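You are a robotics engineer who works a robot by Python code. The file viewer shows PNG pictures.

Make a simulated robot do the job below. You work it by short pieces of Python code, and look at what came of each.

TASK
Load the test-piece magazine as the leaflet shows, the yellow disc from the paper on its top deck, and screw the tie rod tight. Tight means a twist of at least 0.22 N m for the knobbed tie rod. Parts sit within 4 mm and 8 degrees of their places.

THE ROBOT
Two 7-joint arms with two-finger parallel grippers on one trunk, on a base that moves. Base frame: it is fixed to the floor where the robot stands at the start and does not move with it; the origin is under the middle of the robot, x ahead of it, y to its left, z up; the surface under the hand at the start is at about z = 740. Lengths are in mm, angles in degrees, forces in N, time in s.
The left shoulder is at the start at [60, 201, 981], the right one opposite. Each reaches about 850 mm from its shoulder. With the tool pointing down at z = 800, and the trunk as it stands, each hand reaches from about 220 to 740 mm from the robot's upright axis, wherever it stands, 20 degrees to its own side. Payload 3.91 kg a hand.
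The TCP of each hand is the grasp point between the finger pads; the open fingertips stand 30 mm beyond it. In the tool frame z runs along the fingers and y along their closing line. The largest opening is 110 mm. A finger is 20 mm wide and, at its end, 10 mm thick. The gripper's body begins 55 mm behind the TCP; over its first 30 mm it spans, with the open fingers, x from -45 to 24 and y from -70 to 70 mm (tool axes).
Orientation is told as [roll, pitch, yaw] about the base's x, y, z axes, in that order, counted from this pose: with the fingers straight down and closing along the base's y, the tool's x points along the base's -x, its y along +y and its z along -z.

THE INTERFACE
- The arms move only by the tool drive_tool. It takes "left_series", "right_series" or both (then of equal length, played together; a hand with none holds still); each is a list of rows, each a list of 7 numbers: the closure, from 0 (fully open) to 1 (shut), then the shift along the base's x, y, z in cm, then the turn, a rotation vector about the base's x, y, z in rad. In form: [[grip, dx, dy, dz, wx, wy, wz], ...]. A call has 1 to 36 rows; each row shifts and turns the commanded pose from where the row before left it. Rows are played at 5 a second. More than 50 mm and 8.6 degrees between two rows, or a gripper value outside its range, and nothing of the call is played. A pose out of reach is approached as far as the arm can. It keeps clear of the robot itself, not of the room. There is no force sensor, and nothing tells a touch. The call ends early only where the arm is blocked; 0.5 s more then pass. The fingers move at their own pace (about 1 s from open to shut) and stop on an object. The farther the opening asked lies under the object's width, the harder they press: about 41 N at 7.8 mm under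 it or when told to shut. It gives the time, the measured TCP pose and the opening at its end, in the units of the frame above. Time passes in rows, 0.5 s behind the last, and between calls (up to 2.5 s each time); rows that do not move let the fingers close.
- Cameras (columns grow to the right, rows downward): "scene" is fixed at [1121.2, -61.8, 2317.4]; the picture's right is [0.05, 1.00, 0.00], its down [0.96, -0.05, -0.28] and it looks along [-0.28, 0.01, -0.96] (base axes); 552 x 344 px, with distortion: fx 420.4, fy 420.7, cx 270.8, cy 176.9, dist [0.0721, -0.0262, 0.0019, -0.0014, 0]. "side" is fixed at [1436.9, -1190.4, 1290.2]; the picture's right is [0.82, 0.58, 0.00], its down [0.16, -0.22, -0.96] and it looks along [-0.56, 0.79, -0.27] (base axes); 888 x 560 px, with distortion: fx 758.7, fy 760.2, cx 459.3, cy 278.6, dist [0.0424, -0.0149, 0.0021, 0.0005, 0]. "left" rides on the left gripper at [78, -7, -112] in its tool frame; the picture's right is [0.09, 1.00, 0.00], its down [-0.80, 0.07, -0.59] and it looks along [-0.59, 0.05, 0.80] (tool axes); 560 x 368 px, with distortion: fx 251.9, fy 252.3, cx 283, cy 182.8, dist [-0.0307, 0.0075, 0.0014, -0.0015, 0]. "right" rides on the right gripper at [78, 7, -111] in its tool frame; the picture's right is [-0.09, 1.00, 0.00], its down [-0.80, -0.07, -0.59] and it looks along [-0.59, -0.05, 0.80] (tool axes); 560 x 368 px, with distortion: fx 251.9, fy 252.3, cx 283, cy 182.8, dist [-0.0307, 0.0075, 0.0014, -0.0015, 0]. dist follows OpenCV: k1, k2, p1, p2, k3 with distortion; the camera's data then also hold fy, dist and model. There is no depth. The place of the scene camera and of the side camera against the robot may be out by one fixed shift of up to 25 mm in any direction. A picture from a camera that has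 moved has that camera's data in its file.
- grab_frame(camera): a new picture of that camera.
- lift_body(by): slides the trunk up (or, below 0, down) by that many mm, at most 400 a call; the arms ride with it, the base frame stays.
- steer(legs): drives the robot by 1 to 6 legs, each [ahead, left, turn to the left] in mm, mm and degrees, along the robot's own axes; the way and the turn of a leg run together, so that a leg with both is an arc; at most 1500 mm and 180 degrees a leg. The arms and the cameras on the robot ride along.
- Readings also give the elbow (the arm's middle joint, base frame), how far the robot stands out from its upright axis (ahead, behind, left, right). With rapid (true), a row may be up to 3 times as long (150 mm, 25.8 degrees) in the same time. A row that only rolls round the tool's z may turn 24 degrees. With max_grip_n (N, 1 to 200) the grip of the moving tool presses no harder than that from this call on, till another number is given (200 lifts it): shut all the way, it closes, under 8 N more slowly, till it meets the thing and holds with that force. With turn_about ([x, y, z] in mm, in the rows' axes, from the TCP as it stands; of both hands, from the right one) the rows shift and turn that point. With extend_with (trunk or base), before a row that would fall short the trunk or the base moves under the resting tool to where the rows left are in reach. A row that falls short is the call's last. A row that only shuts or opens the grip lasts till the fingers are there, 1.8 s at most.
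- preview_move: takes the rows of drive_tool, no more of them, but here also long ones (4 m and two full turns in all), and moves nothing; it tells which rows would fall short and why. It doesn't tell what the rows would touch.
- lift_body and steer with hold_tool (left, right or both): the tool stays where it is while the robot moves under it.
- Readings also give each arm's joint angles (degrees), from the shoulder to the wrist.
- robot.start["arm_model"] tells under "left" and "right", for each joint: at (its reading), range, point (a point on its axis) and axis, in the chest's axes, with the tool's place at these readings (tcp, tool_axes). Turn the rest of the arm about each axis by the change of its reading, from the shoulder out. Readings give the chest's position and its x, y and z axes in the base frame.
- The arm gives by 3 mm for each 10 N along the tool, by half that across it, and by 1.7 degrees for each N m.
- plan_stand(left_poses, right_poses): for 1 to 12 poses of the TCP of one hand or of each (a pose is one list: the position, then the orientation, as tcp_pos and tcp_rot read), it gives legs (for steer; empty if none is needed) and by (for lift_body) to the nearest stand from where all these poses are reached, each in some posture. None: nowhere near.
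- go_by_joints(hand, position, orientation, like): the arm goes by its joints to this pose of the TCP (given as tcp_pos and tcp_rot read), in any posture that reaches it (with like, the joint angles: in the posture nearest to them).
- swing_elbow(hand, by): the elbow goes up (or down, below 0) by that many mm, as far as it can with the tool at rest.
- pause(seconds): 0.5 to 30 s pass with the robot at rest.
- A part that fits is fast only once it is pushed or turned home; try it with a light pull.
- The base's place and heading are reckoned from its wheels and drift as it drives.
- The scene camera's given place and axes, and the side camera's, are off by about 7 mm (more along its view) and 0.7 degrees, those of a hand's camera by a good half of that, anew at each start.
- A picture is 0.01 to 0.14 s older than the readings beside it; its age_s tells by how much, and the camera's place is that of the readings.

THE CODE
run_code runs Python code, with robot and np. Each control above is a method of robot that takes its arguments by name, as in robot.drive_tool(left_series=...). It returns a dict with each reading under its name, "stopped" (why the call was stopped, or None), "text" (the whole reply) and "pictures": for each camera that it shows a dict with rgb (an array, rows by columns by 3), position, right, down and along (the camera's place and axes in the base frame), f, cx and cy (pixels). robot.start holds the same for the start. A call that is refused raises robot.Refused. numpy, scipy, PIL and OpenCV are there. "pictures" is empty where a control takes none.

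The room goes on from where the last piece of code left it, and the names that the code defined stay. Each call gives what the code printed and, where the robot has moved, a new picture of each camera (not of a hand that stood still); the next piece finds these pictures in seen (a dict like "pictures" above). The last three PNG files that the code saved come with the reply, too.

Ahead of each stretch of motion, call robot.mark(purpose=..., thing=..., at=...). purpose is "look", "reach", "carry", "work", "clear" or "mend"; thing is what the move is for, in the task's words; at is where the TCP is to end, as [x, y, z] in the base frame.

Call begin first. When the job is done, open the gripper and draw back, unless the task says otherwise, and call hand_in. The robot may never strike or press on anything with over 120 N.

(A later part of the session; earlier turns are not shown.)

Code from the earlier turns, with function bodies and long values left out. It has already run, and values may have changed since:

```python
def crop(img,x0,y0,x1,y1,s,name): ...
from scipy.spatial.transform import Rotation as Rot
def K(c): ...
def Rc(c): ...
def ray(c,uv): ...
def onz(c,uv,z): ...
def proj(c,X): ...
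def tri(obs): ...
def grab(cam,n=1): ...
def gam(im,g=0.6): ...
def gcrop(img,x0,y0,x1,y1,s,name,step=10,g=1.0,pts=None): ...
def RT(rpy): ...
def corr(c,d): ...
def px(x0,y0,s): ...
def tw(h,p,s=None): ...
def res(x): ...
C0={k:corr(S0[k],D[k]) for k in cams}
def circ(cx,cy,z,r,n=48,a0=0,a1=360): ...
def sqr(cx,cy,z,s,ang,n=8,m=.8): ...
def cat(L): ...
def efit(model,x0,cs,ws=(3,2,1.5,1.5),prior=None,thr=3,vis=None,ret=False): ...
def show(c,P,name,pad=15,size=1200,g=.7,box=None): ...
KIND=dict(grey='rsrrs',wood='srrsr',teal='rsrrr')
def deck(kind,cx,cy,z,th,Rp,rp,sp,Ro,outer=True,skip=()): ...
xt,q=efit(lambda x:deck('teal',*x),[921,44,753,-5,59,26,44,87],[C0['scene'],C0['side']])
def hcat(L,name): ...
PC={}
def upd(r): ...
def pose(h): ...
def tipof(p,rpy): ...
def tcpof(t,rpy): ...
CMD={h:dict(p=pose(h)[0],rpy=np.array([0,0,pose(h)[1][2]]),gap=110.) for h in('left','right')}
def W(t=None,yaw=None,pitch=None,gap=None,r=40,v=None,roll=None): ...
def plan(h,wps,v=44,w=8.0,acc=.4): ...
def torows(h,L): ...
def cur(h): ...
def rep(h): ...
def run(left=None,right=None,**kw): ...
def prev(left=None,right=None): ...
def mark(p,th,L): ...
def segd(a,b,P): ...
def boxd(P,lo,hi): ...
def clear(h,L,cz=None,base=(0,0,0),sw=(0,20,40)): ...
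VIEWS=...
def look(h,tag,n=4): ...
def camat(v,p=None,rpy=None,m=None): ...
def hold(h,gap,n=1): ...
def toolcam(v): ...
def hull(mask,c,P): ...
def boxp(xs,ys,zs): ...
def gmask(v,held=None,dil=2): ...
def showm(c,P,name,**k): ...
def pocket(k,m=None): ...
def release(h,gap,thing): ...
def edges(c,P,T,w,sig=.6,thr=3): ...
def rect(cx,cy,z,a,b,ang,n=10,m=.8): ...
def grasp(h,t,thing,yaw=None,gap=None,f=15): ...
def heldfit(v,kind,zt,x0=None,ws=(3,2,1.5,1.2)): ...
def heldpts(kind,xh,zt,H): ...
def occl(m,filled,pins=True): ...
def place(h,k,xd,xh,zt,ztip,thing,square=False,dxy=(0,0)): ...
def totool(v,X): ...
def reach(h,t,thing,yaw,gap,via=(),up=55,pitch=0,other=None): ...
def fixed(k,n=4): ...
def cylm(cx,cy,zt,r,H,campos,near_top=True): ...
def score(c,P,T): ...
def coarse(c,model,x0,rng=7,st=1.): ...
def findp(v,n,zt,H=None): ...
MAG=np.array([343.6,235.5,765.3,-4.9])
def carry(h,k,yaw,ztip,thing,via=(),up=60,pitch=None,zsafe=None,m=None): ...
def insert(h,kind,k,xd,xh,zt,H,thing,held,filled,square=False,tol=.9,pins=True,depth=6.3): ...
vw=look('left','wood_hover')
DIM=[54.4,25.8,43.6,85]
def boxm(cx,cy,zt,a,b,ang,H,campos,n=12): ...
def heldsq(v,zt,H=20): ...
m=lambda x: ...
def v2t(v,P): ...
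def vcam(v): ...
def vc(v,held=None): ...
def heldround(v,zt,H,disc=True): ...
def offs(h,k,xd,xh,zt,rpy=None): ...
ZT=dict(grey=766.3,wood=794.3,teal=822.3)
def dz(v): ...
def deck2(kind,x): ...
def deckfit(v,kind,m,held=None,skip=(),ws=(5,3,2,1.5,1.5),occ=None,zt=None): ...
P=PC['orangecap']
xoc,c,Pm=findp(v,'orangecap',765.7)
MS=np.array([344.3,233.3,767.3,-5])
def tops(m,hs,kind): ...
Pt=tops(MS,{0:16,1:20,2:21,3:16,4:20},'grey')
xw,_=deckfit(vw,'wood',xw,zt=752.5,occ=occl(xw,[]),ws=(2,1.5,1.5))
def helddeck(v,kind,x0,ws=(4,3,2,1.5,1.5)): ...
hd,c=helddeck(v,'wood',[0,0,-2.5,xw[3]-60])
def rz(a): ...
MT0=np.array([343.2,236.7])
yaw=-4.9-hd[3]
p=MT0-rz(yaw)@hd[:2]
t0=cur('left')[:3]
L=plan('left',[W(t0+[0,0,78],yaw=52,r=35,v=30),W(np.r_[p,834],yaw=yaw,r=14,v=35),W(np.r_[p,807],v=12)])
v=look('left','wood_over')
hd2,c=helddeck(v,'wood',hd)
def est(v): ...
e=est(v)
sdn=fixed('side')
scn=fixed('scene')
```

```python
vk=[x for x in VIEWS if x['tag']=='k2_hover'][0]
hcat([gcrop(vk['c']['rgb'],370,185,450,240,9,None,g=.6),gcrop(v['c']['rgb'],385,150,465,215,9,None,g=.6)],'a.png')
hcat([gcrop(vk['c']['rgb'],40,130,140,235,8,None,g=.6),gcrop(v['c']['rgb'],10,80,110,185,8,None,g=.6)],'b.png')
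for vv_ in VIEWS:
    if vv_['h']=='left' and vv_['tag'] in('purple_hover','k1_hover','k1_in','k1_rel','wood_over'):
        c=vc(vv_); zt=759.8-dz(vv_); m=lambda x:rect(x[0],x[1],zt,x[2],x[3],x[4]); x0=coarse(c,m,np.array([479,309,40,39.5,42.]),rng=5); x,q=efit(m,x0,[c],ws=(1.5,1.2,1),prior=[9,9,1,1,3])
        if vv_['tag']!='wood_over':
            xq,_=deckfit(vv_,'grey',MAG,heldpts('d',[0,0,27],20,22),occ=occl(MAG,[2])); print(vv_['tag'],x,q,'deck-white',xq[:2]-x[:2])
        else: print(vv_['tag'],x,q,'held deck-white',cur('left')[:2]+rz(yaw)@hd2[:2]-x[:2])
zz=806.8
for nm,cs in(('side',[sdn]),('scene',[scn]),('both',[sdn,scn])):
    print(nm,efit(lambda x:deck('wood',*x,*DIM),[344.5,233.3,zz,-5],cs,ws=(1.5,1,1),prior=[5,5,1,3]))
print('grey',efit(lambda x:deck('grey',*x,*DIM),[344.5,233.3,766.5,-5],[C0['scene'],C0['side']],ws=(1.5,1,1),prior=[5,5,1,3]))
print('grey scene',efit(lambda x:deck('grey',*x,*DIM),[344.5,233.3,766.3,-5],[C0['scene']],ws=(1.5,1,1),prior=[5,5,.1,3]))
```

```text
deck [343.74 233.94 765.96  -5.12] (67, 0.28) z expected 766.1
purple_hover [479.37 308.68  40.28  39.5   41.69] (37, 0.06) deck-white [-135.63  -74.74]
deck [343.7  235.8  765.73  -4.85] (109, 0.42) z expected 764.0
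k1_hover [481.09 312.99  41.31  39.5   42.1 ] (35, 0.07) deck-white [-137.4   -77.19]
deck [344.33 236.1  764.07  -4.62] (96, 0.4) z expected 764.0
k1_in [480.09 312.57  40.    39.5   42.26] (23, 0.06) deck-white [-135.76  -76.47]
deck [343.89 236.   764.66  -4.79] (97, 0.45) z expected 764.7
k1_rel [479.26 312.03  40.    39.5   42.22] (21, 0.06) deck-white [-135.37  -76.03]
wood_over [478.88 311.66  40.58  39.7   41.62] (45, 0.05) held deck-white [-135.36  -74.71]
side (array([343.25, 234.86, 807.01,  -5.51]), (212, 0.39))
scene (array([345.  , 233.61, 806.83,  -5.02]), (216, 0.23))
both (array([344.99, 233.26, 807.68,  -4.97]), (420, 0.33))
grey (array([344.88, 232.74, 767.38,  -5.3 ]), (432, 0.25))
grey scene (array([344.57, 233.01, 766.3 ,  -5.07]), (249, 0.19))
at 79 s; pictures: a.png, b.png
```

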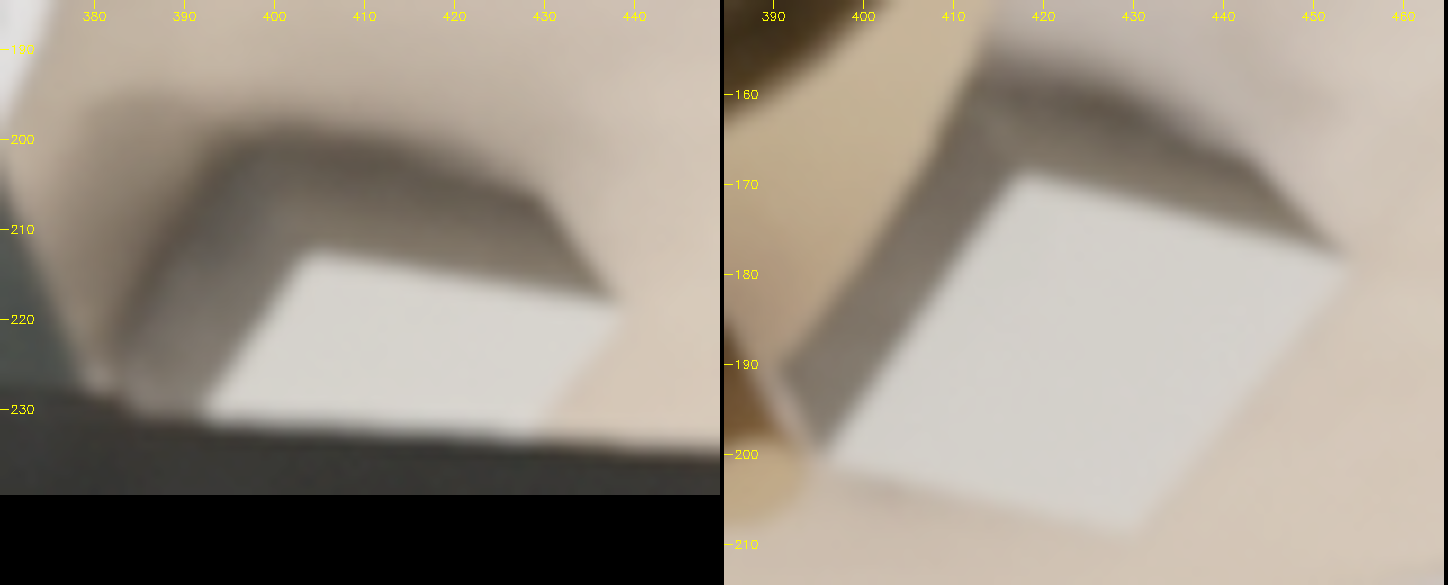

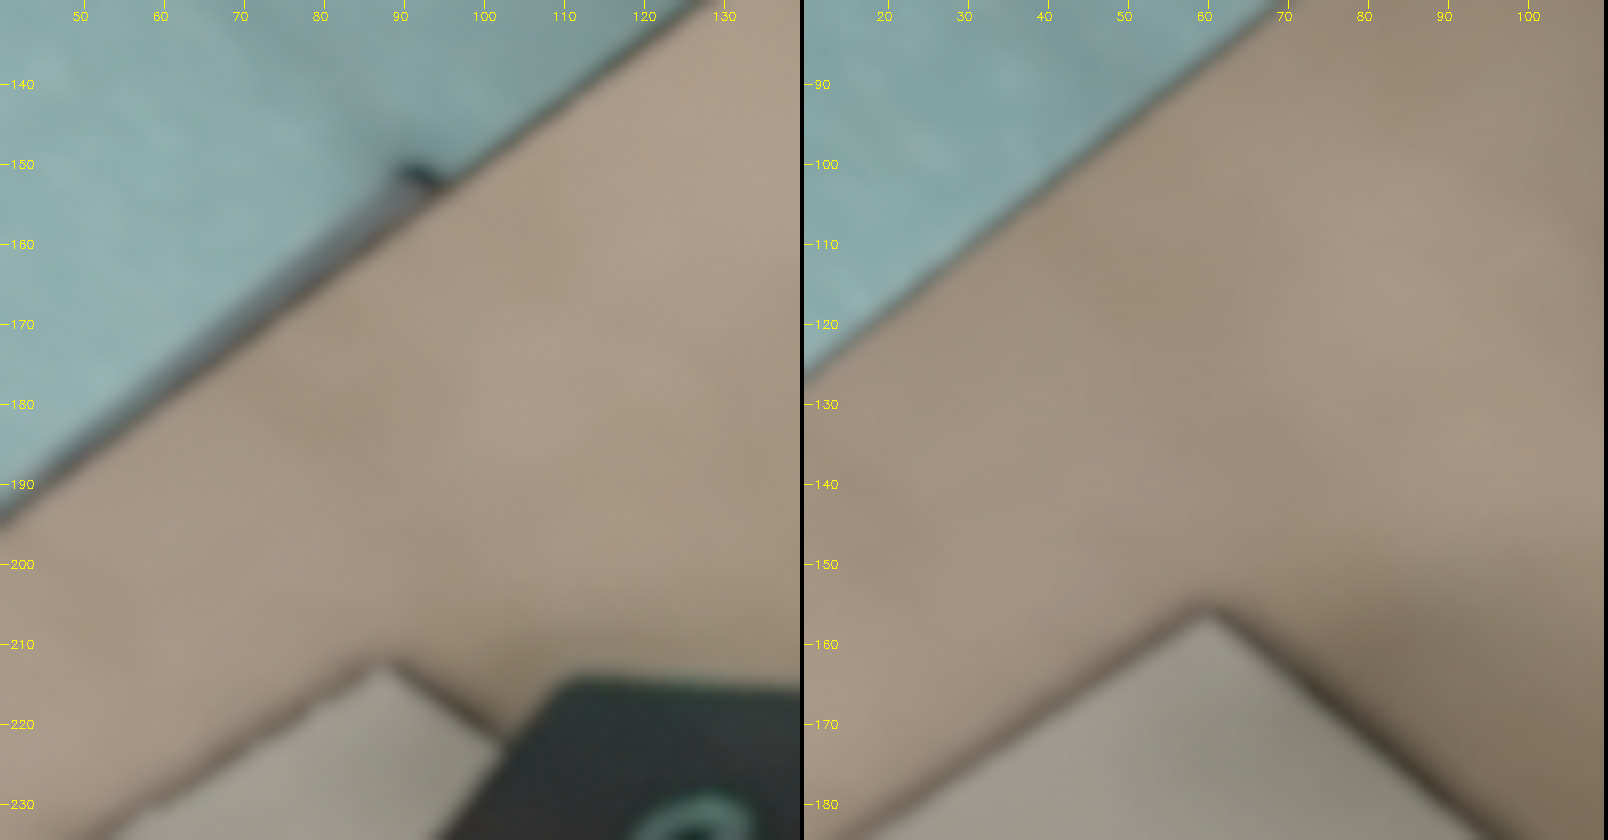

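```python
t0=cur('left')[:3]
L=plan('left',[W((t0[0]-.4,t0[1]-.3,793.6),v=4)]); mark('carry','wood deck',L); run(left=L)
v=look('left','wood_down'); hd3,c=helddeck(v,'wood',hd); e=est(v); print('deck top z by readings',cur('left')[2]+e[2]+hd3[2])
sdn=fixed('side'); scn=fixed('scene')
xs,q=efit(lambda x:deck('wood',*x,*DIM),[344.9,233,796,-5],[sdn,scn],ws=(2,1.5,1,1),prior=[5,5,5,3]); print(xs,q)
show(sdn,deck('wood',*xs,*DIM)[0],'b.png',pad=25)
```

```text
left tip [345.47 234.86 797.7 ] rpy [ -0.1   0.  -38.1] gap 30.9 | meas-cmd [ 0.56 -0.05  4.1 ] [-0.08  0.06  0.02] 
   j [-6.6, 39.1, -18.8, 127.4, -34.0, 14.6, -13.1] elbow [272.9, 266.8, 1337.0] chest z 1082.2 t 80.3
held deck [-2.69  0.22 -2.49 33.38] (182, 0.39)
tcp-cmd [ 0.56 -0.05  4.1 ] cam-cmd [-0.   -0.23  6.  ]
deck top z by readings 795.9715642773217
[344.3  233.17 797.12  -4.5 ] (422, 0.33)
at 80 s; pictures: scene, left, side, b.png
```

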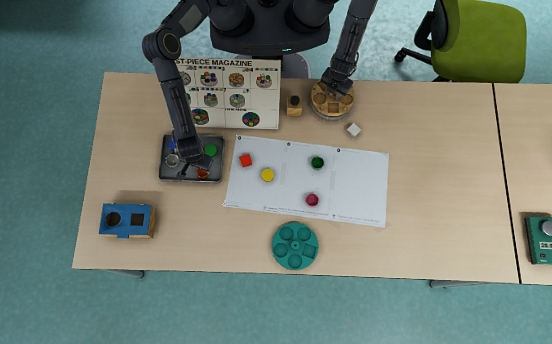

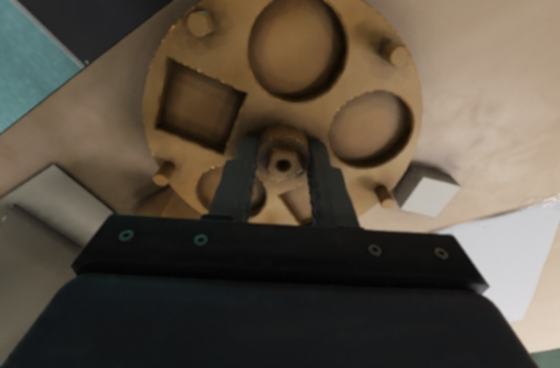

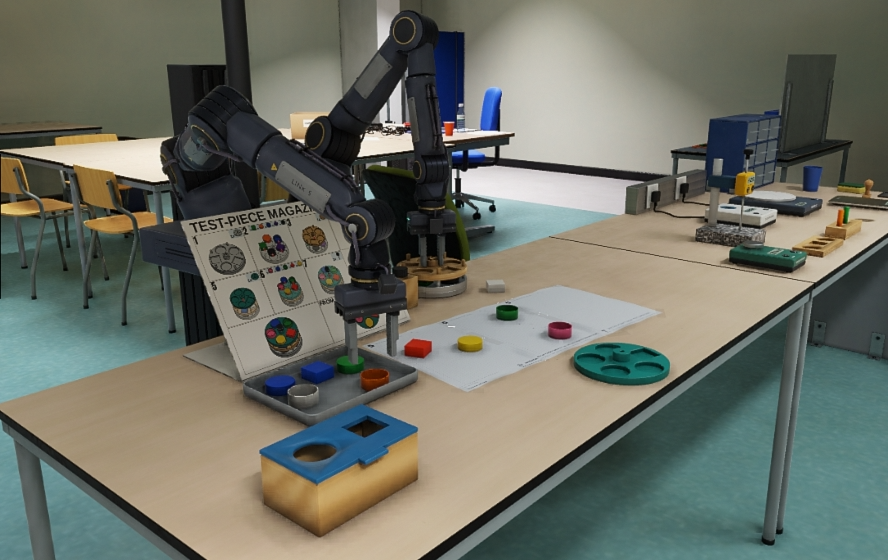

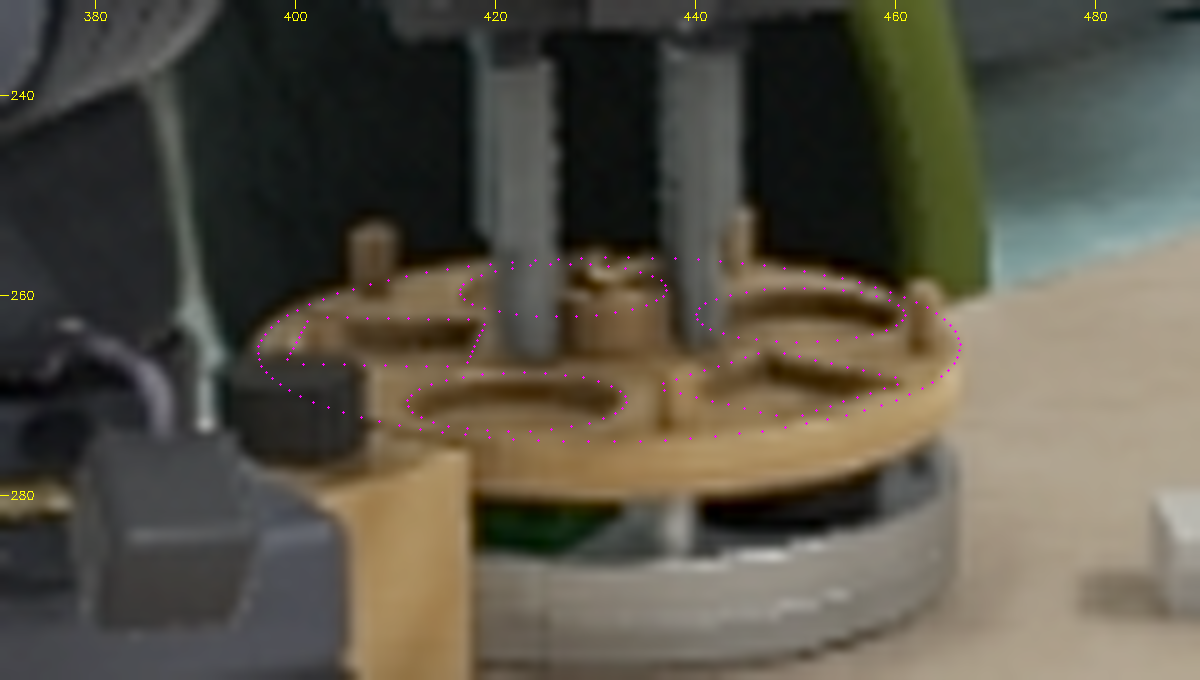

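```python
release('left',46,'wood deck')
v=look('left','wood_rel'); hd4,c=helddeck(v,'wood',hd); e=est(v); print('deck top z by readings',cur('left')[2]+e[2]+hd4[2])
sdn=fixed('side'); scn=fixed('scene')
xs,q=efit(lambda x:deck('wood',*x,*DIM),[344.9,233,796,-5],[sdn,scn],ws=(2,1.5,1,1),prior=[5,5,5,3]); print(xs,q)
show(sdn,deck('wood',*xs,*DIM)[0],'b.png',pad=25)
```

```text
STOPPED stopped in row 1 (left hand): the arm was blocked; the commanded pose is now the measured one time: 81.4
left_tcp_pos: [346.0, 234.0, 828.2]
left_tcp_rot: [0.0, 0.0, -38.1]
left_finger_gap: 46.1
left_joint angles: [-6.8, 39.2, -18.9, 127.4, -34.0, 14.4, -12.9]
left_elbow: [274.4, 268.5, 1334.5]
right_tcp_pos: [618.9, -292.1, 824.2]
right_tcp_rot: [-0.1, -0.3, 155.0]
right_finger_gap: 59.3
right_joint angles: [19.3, 65.0, 19.3, 58.7, -43.2, 61.3, -143.7]
right_elbow: [349.0, -347.1, 1179.4]
left joints allow a turn about the tool's z of: [190.0, -280.0]
trunk travel left (down, up): [-526.0, 64.0]
robot x, y, heading: [0.9, 0.8, -0.0]
stands out: [714.0, 287.0, 324.0, 422.0]
chest position: [2.7, -0.5, 1079.7]
chest axes: [[1.0, -0.0001, -0.0023], [0.0001, 1.0, 0.0004], [0.0023, -0.0004, 1.0]]
stopped in row 1 (left hand): the arm was blocked; the commanded pose is now the measured one
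left tip [346.  234.  798.2] rpy [  0.    0.  -38.1] gap 46.1 | meas-cmd [ 1.06 -0.95  4.6 ] [0.   0.   0.02] 
   j [-6.8, 39.2, -18.9, 127.4, -34.0, 14.4, -12.9] elbow [274.4, 268.5, 1334.5] chest z 1079.7 t 81.4
Traceback (most recent call last):
  File "code42", line 2, in <module>
    release('left',46,'wood deck')
    ~~~~~~~^^^^^^^^^^^^^^^^^^^^^^^
  File "code16", line 4, in release
    run(**{h:hold(h,gap)})
    ~~~^^^^^^^^^^^^^^^^^^^
  File "code10", line 59, in run
    print('STOPPED',r['stopped'],r['text']); [rep(h) for h in Ls]; raise RuntimeError('stopped')
                                                                   ^^^^^^^^^^^^^^^^^^^^^^^^^^^^^
RuntimeError: stopped
at 81 s; pictures: scene, left, side
```

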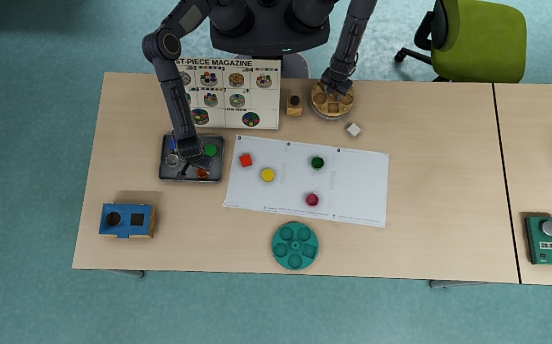

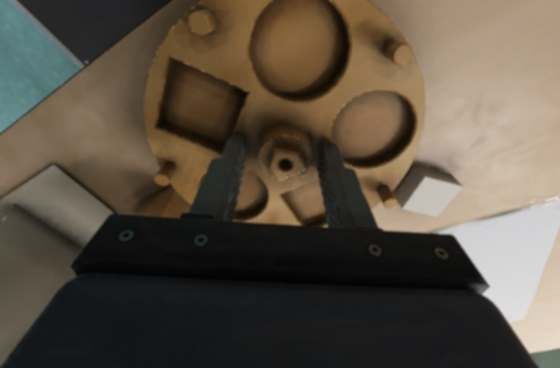

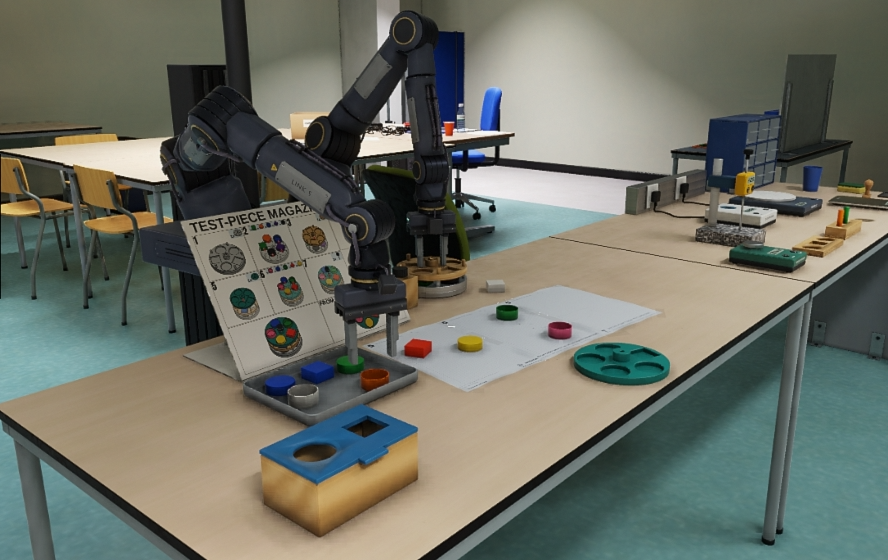

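```python
def resync(h,gap):
    p,r=pose(h); r=r.copy(); r[2]+=360*np.round((CMD[h]['rpy'][2]-r[2])/360); CMD[h]=dict(p=p,rpy=r,gap=gap)
resync('left',46)
v=look('left','wood_rel'); hd4,c=helddeck(v,'wood',hd); e=est(v); print('deck top z by readings',cur('left')[2]+e[2]+hd4[2])
sdn=fixed('side'); scn=fixed('scene')
xs,q=efit(lambda x:deck('wood',*x,*DIM),[344.9,233,796,-5],[sdn,scn],ws=(2,1.5,1,1),prior=[5,5,5,3]); print(xs,q)
def tiltfit(v,kind,x0,occ,held=None):
    c=vc(v,held); mk=c['mask'].astype(np.uint8)
    for P_ in occ: hull(mk,c,P_)
    c['mask']=mk>0
    def m(x):
        P,T=deck(kind,*x[:4],*DIM); P=P.copy(); P[:,2]+=np.radians(x[4])*(P[:,0]-x[0])+np.radians(x[5])*(P[:,1]-x[1]); return P,T
    x,q=efit(m,list(x0)+[0,0],[c],ws=(3,2,1.5,1.5)); print('tilt fit',x,q); return x
x0=np.r_[cur('left')[:2]+rz(yaw)@hd4[:2],cur('left')[2]+hd4[2],yaw+hd4[3]]
tiltfit(v,'wood',x0,occl(x0,[])); tiltfit(vw,'wood',xw,occl(xw,[]))
hcat([gcrop(s['rgb'],405,250,475,302,12,None,g=.7) for s in(C0['side'],sdn)],'b.png')
```

```text
held deck [-3.36  1.52 -2.11 33.28] (168, 0.35)
tcp-cmd [0. 0. 0.] cam-cmd [-0.04 -1.14 -0.2 ]
deck top z by readings 796.0065381307708
[344.52 233.43 797.18  -4.46] (402, 0.31)
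tilt fit [344.14 237.41 796.4   -4.91   0.08  -0.53] (130, 0.28)
tilt fit [415.05 459.91 751.43  93.13   0.62   0.  ] (186, 0.27)
at 81 s; pictures: b.png
```

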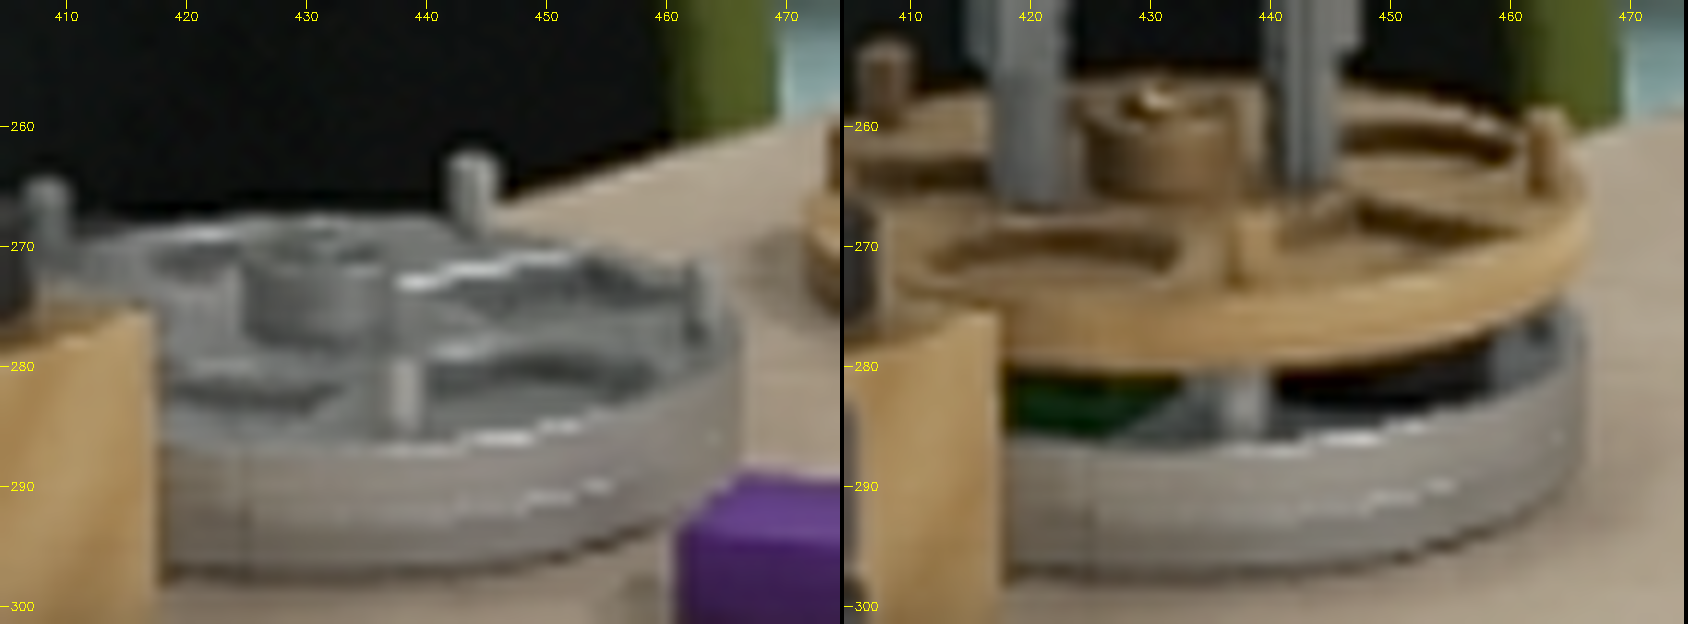

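```python
def pinsm(m,Rp,hh,r): return cat([circ(m[0]+Rp*np.cos(np.radians(m[3]+36+72*k)),m[1]+Rp*np.sin(np.radians(m[3]+36+72*k)),m[2]+hh,r,16) for k in range(5)])
ims=[]
for vv_ in VIEWS:
    if vv_['tag'] in('k2_hover','k2_in','k1_hover','k4_hover','wood_hover','wood_rel'):
        kind='wood' if vv_['tag'][:4]=='wood' else 'grey'; m0=xw if vv_['tag']=='wood_hover' else x0 if vv_['tag']=='wood_rel' else MAG
        hl=None if kind=='wood' else heldpts('d',[0,0,27],20,22)
        c=vc(vv_,hl); mk=c['mask'].astype(np.uint8); cc=dict(c)
        for P_ in occl(m0,[] if kind=='wood' or vv_['tag'][:2]=='k2' else [2] if vv_['tag'][:2]=='k1' else [0,1,2]): hull(mk,c,P_)
        cc['mask']=mk>0
        xq,_=efit(lambda x:deck(kind,*x,*DIM),m0,[cc],ws=(4,3,2,1.5))
        best=max((score(c,*pinsm(xq,R_,h_,4)),R_,h_) for R_ in np.arange(74,80,.5) for h_ in np.arange(13,21,.5))
        a,q=efit(lambda x:pinsm(xq,*x),[best[1],best[2],4],[c],ws=(1.5,1)); print(vv_['tag'],xq,a,q)
        ims.append(showm(c,pinsm(xq,*a)[0],None,size=600))
hcat(ims[:3],'a.png');hcat(ims[3:],'b.png')
for k,cs,m0 in(('teal',[C0['side']],xt),('wood',[C0['side']],np.array([414,453.6,752.3]))):
    a0=np.degrees(np.arctan2(cs[0]['position'][1]-m0[1],cs[0]['position'][0]-m0[0]))
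    print(k,efit(lambda x:cat([circ(m0[0],m0[1],x[0],85,60,a0+10,a0+70),circ(m0[0],m0[1],x[1],85,60,a0+10,a0+70)]),[753,740.5],cs,ws=(1.5,1)))
```

```text
k2_hover [342.8  235.91 765.36  -5.52] [76.98 16.35  4.03] (27, 0.21)
k2_in [343.53 236.36 764.35  -4.92] [76.88 14.81  4.13] (22, 0.16)
k1_hover [343.87 235.67 765.63  -4.71] [76.35 18.08  4.27] (35, 0.36)
wood_hover [415.18 459.84 751.46  93.17] [77.26 16.39  4.25] (67, 0.31)
k4_hover [343.28 236.62 767.48  -4.1 ] [77.73 17.14  3.75] (28, 0.29)
wood_rel [344.07 237.22 796.34  -4.79] [77.2  16.16  4.21] (53, 0.33)
teal (array([751.98, 739.43]), (120, 0.1))
wood (array([752.  , 738.62]), (114, 0.13))
at 81 s; pictures: a.png, b.png
```

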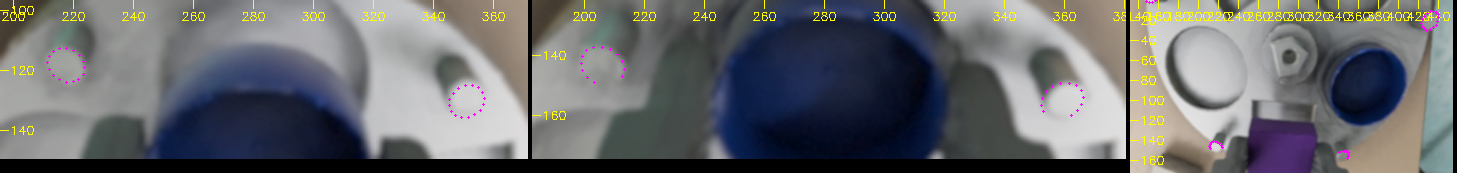

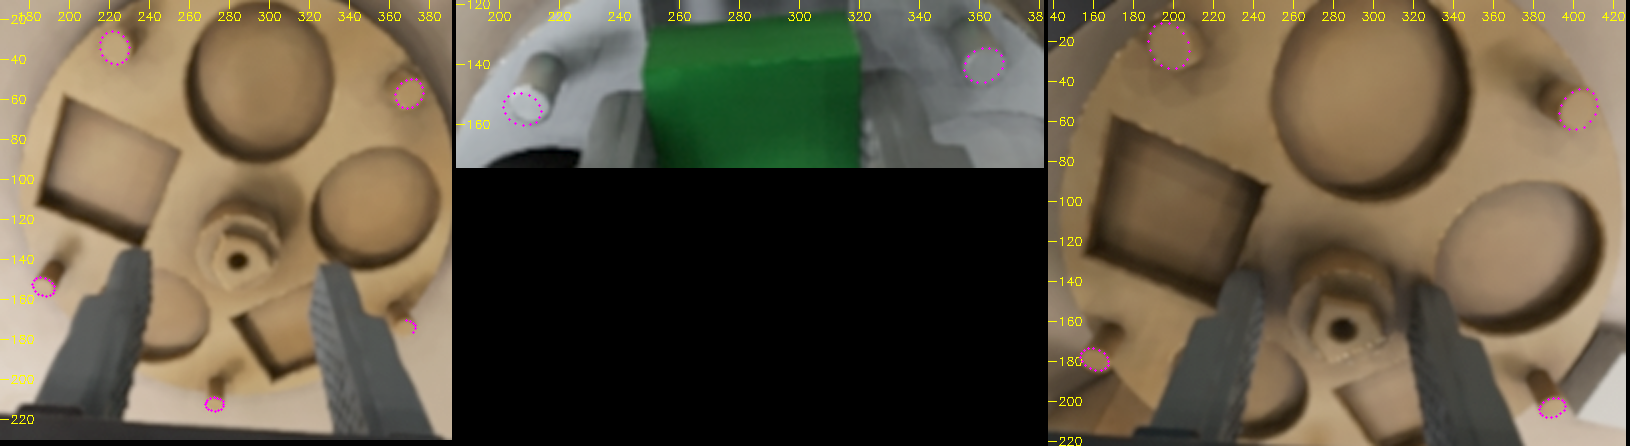

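```python
ZT.update(wood=795.9,teal=825.3); MAGW=np.array([343.8,236.7,795.9,-4.85]); DIM=[54.5,25.6,43.3,85]
PC['white'][:2]=[479.3,311]; P=PC['white']
reach('left',(P[0],P[1],786),'white square',yaw=-48,gap=54,up=48)
v=look('left','white_hover'); xq,c,Pm=findp(v,'white',760.2-dz(v)); showm(c,Pm,'a.png',pad=40,size=700)
```

```text
left leaflet clearance hand 120 (row 1) arm 166 (row 0); shoulder-wrist 290..437; rows 8
left tip [477.72 310.03 785.7 ] rpy [ -0.2   0.  -48. ] gap 53.4 | meas-cmd [-1.5 -0.9 -0.3] [-0.13  0.15  0.  ] 
   j [12.7, 46.8, -5.2, 96.4, -28.0, 34.4, -41.2] elbow [299.9, 331.8, 1282.1] chest z 1079.8 t 83.5
white [481.64 313.52  40.54  39.49  41.67] (45, 0.07)
at 84 s; pictures: scene, left, side, a.png
```

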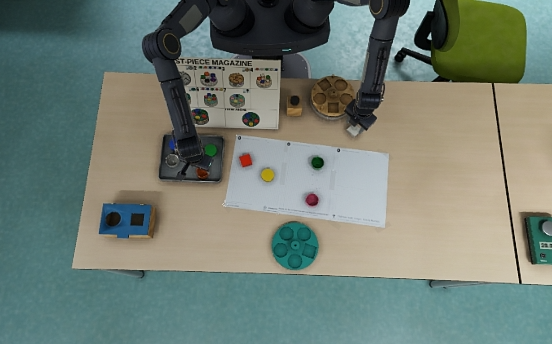

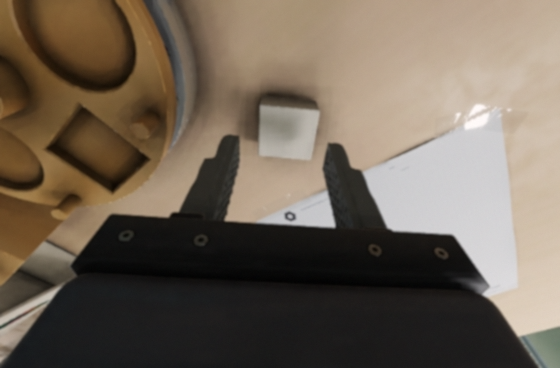

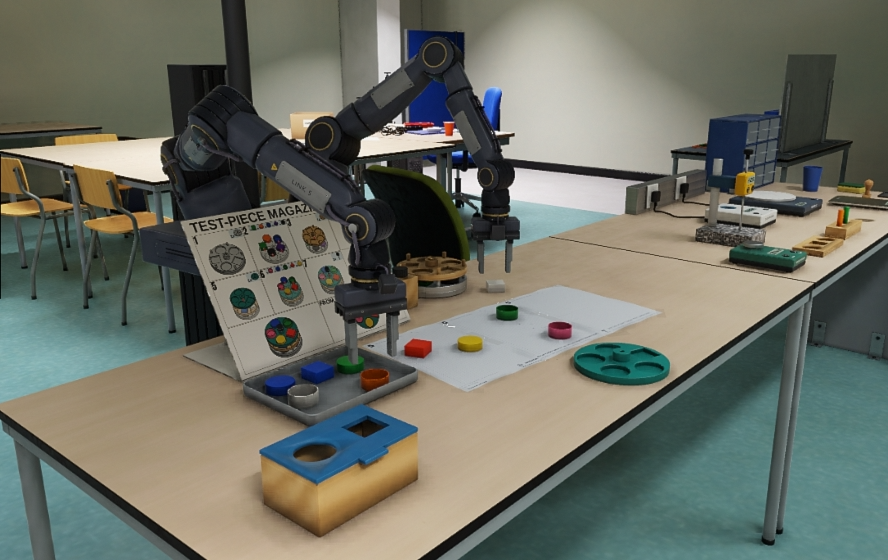

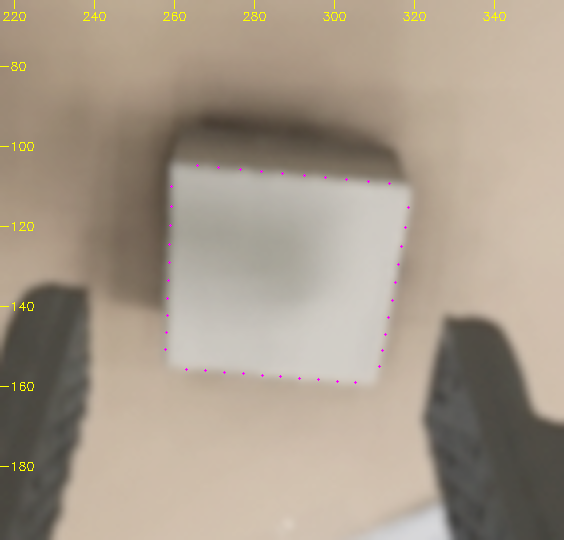

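```python
def heldsq(v,zt,H=20):
    ct=toolcam(v); ct['mask']=gmask(v,dil=0)
    m=lambda x:cat([rect(x[0],x[1],zt,x[2],x[3],x[4],12),(lambda a:(a[0][:12],a[1][:12]))(rect(x[0],x[1],zt+H,x[2],x[3],x[4],12))])
    x0=coarse(ct,m,np.array([0,0,39.5,40,0.]),rng=5,st=.5); x0[1]=0
    x,q=efit(m,x0,[ct],ws=(2,1.5,1.2,1),prior=[9,.5,1,.5,1]); print('held',x,q); return x,m(x)[0],ct
grasp('left',(481,313,750.3),'white square',yaw=-48.3,gap=52)
L=carry('left',3,-148.85,814,'white square',up=105,zsafe=852,m=MAGW); prev(left=L); run(left=L)
v=look('left','w3_hover'); xh,Ph,ct=heldsq(v,21.3); held=heldpts('s',xh,21.3,20)
xd,c=deckfit(v,'wood',MAGW,held,occ=occl(MAGW,[]))
showm(c,deck('wood',*xd,*DIM)[0],'a.png',size=1400,box=(130,0,440,200)); show(ct,Ph,'b.png',size=700); print(offs('left',3,xd,xh,21)-cur('left')[:2])
```

```text
left tip [481.26 313.97 748.8 ] rpy [ -0.1   0.  -48.4] gap 40.5 | meas-cmd [ 0.3  1.  -1.5] [-0.07  0.07 -0.1 ] 
   j [14.1, 52.2, -5.9, 94.2, -28.9, 30.6, -41.4] elbow [319.0, 332.4, 1252.1] chest z 1079.9 t 86.2
left leaflet clearance hand 93 (row 15) arm 138 (row 17); shoulder-wrist 238..444; rows 18
left 18 rows: every row is in reach
left tip [295.97 206.44 813.  ] rpy [  -0.1    0.  -149. ] gap 40.5 | meas-cmd [-1.16 -2.11 -1.  ] [ 0.09  0.05 -0.15] 
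   j [5.6, 34.1, 2.1, 137.8, -73.4, 22.3, -81.0] elbow [248.3, 317.7, 1339.2] chest z 1079.9 t 90.3
held [-0.77 -0.   39.96 40.1  -0.19] (43, 0.17)
deck [344.28 238.73 797.    -4.55] (153, 0.3) z expected 796.0
[1.28 2.18]
at 90 s; pictures: scene, left, side, a.png, b.png
```

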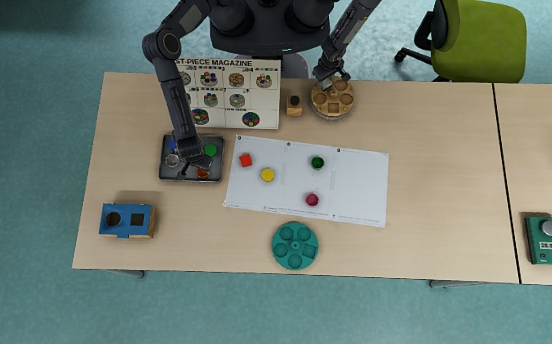

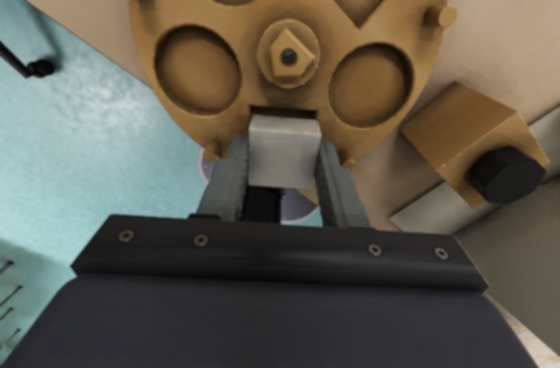

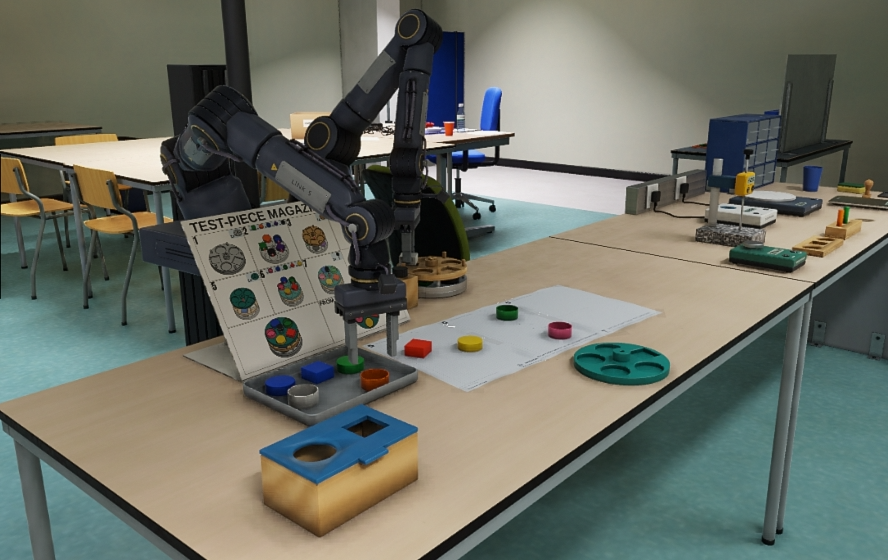

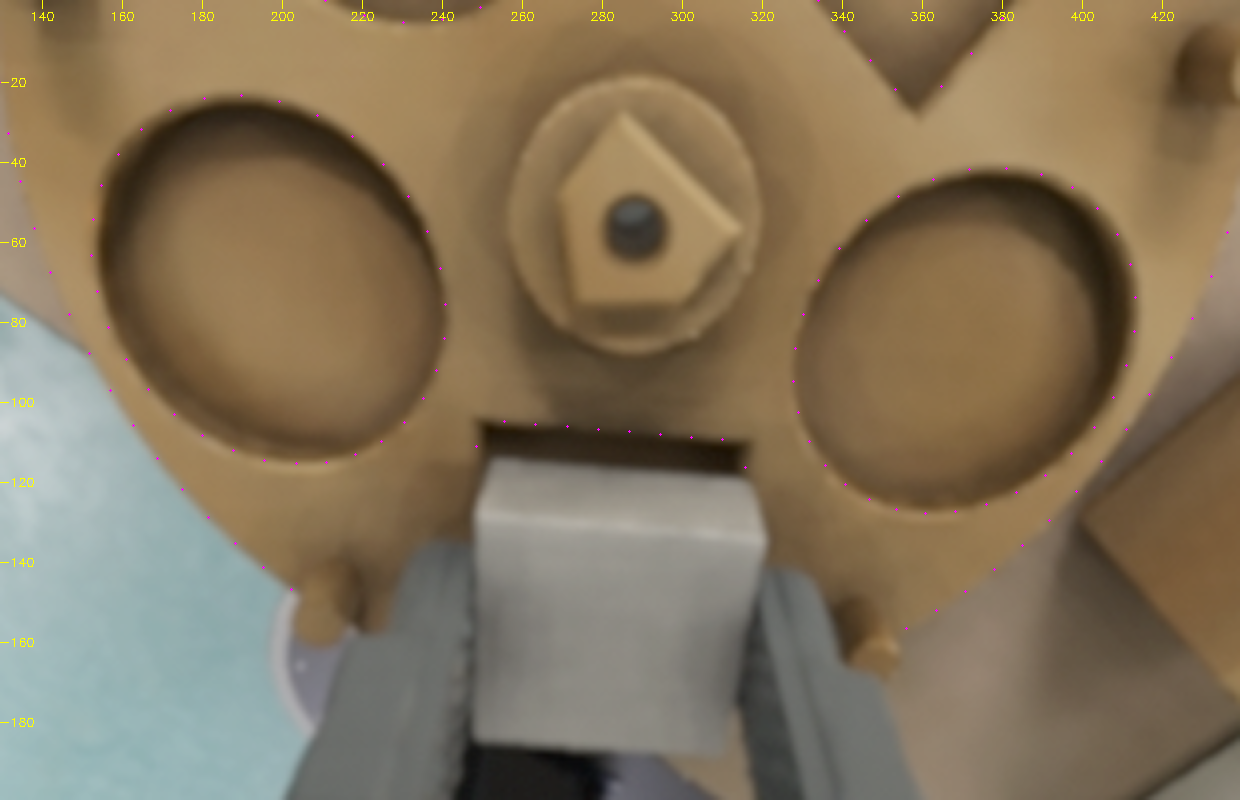

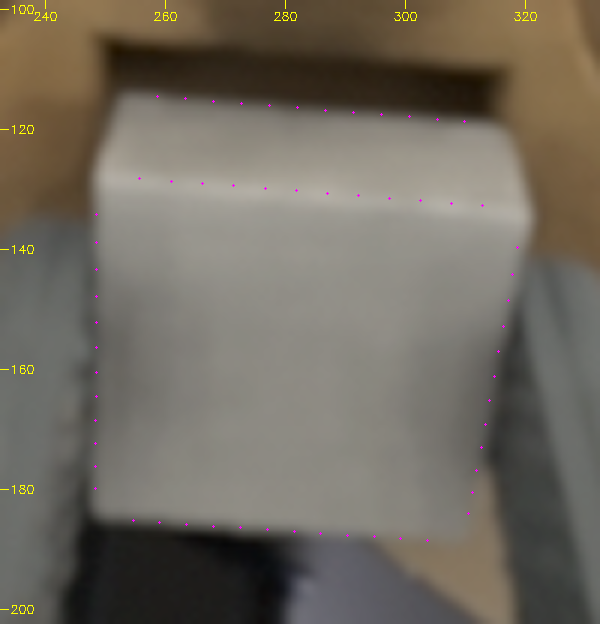

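```python
xh,Ph,ct=heldsq(v,19.8); held=heldpts('s',xh,19.8,20)
xd=insert('left','wood',3,xd,xh,19.8,19.7,'white square',held,[],square=True,depth=5.8)
xh2,_,_=heldsq(VIEWS[-1],19.8)
```

```text
held [ 0.46 -0.03 40.1  39.99  0.06] (39, 0.16)
error [0.25 1.52] yaw 0.3581226782775957 gap below 7.503260165989218
left tip [296.5  207.36 811.  ] rpy [  -0.2   -0.1 -148.5] gap 40.5 | meas-cmd [-0.81 -2.72  1.5 ] [ 0.12  0.19 -0.01] 
   j [5.6, 34.9, 1.3, 137.4, -74.4, 21.7, -80.0] elbow [252.6, 314.0, 1336.4] chest z 1079.8 t 90.9
deck [343.39 238.2  796.29  -4.76] (151, 0.32) z expected 794.5
error [-0.99 -0.36] yaw -0.2074477419646712 gap below 3.7058418011314416
left tip [295.3  208.16 807.1 ] rpy [  -0.2   -0.1 -148.5] gap 40.5 | meas-cmd [-1.02 -1.57 -0.19] [0.12 0.19 0.2 ] 
   j [5.2, 35.4, 0.6, 137.5, -75.9, 21.2, -78.6] elbow [254.4, 313.3, 1334.4] chest z 1079.8 t 91.4
deck [343.62 237.56 796.44  -4.99] (150, 0.35) z expected 796.1
error [ 0.12 -0.45] yaw -0.2314013405585058 gap below 1.3554322491800121
left tip [295.67 208.31 800.8 ] rpy [  -0.3   -0.1 -149. ] gap 40.5 | meas-cmd [-0.74 -1.02  0.46] [ 0.21  0.24 -0.07] 
   j [4.7, 37.1, -0.7, 137.0, -79.0, 20.1, -76.3] elbow [262.6, 309.9, 1327.2] chest z 1079.9 t 92.3
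deck [342.68 236.81 796.86  -4.62] (146, 0.35) z expected 795.4
final error [-0.76 -1.05] bottom below rim 6.021167549641291
held [ 0.38  0.15 39.79 40.22 -0.32] (34, 0.23)
at 92 s; pictures: scene, left, side, a.png
```

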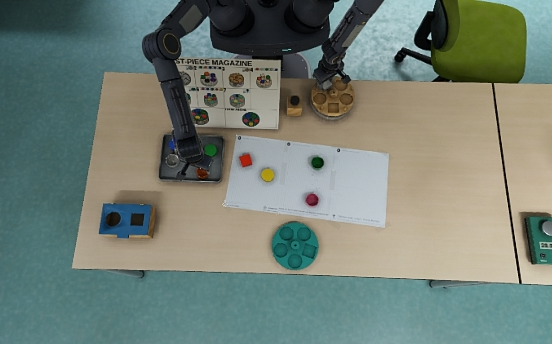

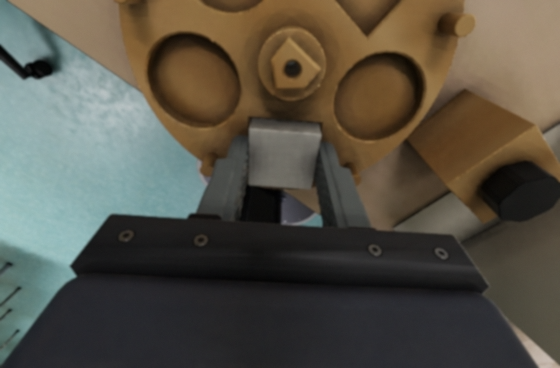

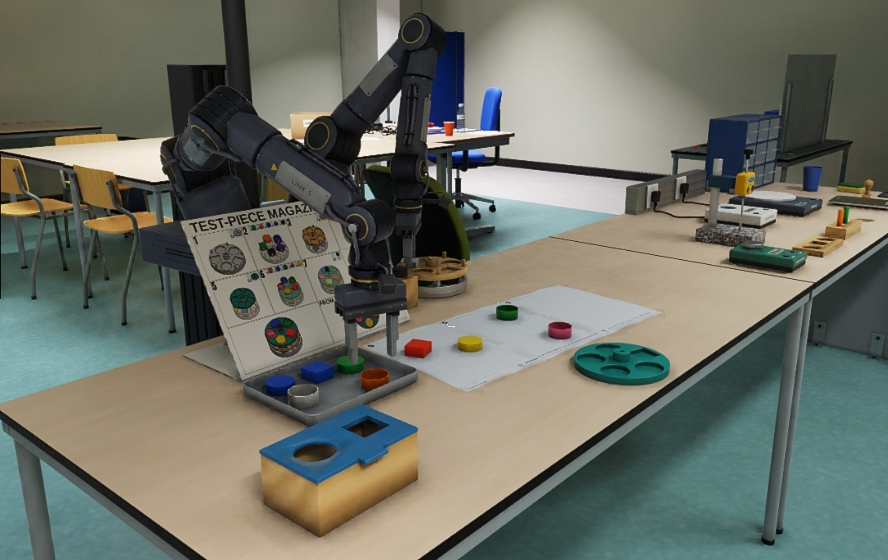

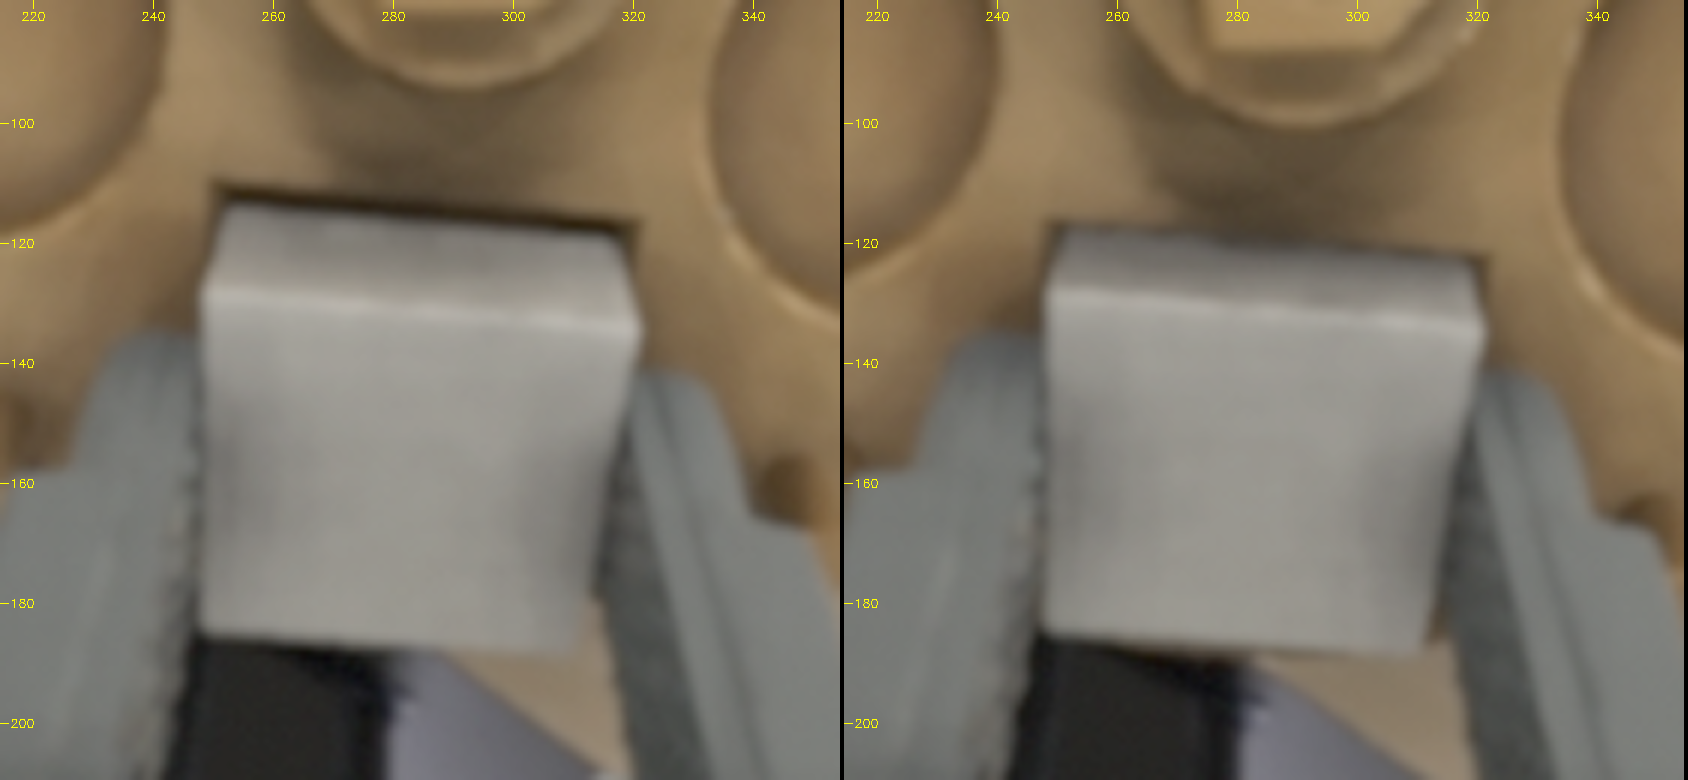

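```python
release('left',48,'white square')
t0=cur('left')[:3]
L=plan('left',[W(t0+[0,0,62],r=30),W((450,490,900),yaw=-20,gap=50)]); mark('clear','white square',L); run(left=L)
v=look('right','orangecap_hover2'); rep('right'); xoc,c,Pm=findp(v,'orangecap',765.7-dz(v))
grasp('right',(xoc[0]-.5,xoc[1]+.3,754.5),'orange cap',gap=57)
v=look('right','orangecap_grip'); zt=30-(765.7-(cur('right')[2]+dz(v))); print(zt)
xh,Ph,ct=heldround(v,zt,21,False); show(ct,Ph,'b.png',size=700)
```

```text
left tip [295.67 208.31 800.5 ] rpy [  -0.3   -0.1 -149. ] gap 47.3 | meas-cmd [-0.74 -1.02  0.16] [ 0.21  0.24 -0.07] 
   j [4.8, 37.2, -0.7, 137.0, -79.0, 20.1, -76.3] elbow [262.7, 311.3, 1327.6] chest z 1079.8 t 92.8
left tip [450.18 490.46 899.3 ] rpy [ -0.4   0.3 -20.2] gap 49.8 | meas-cmd [ 0.4  0.6 -0.7] [-0.27  0.42 -0.2 ] 
   j [27.5, 32.9, -8.5, 82.9, -14.7, 54.1, -46.7] elbow [225.1, 375.9, 1316.9] chest z 1081.1 t 97.4
right tip [ 619.48 -290.79  793.5 ] rpy [ -0.1  -0.3 155. ] gap 59.3 | meas-cmd [-0.85  0.6   1.5 ] [ 0.22  0.23 -0.  ] 
   j [19.3, 65.0, 19.3, 58.8, -43.2, 61.2, -143.7] elbow [349.0, -347.1, 1179.4] chest z 1081.1 t 97.4
orangecap [ 622.2  -291.18   23.35] (54, 0.28)
right tip [ 620.18 -289.1   754.9 ] rpy [  0.1  -0.2 154.9] gap 47.8 | meas-cmd [-1.4   1.78  0.4 ] [-0.01  0.22 -0.1 ] 
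   j [19.8, 69.5, 18.0, 56.8, -44.1, 58.3, -143.5] elbow [358.5, -343.4, 1155.5] chest z 1081.1 t 100.0
18.799999999999955
held [ 1.57 -0.02 23.68] (43, 0.09)
at 100 s; pictures: scene, right, left, side, b.png
```

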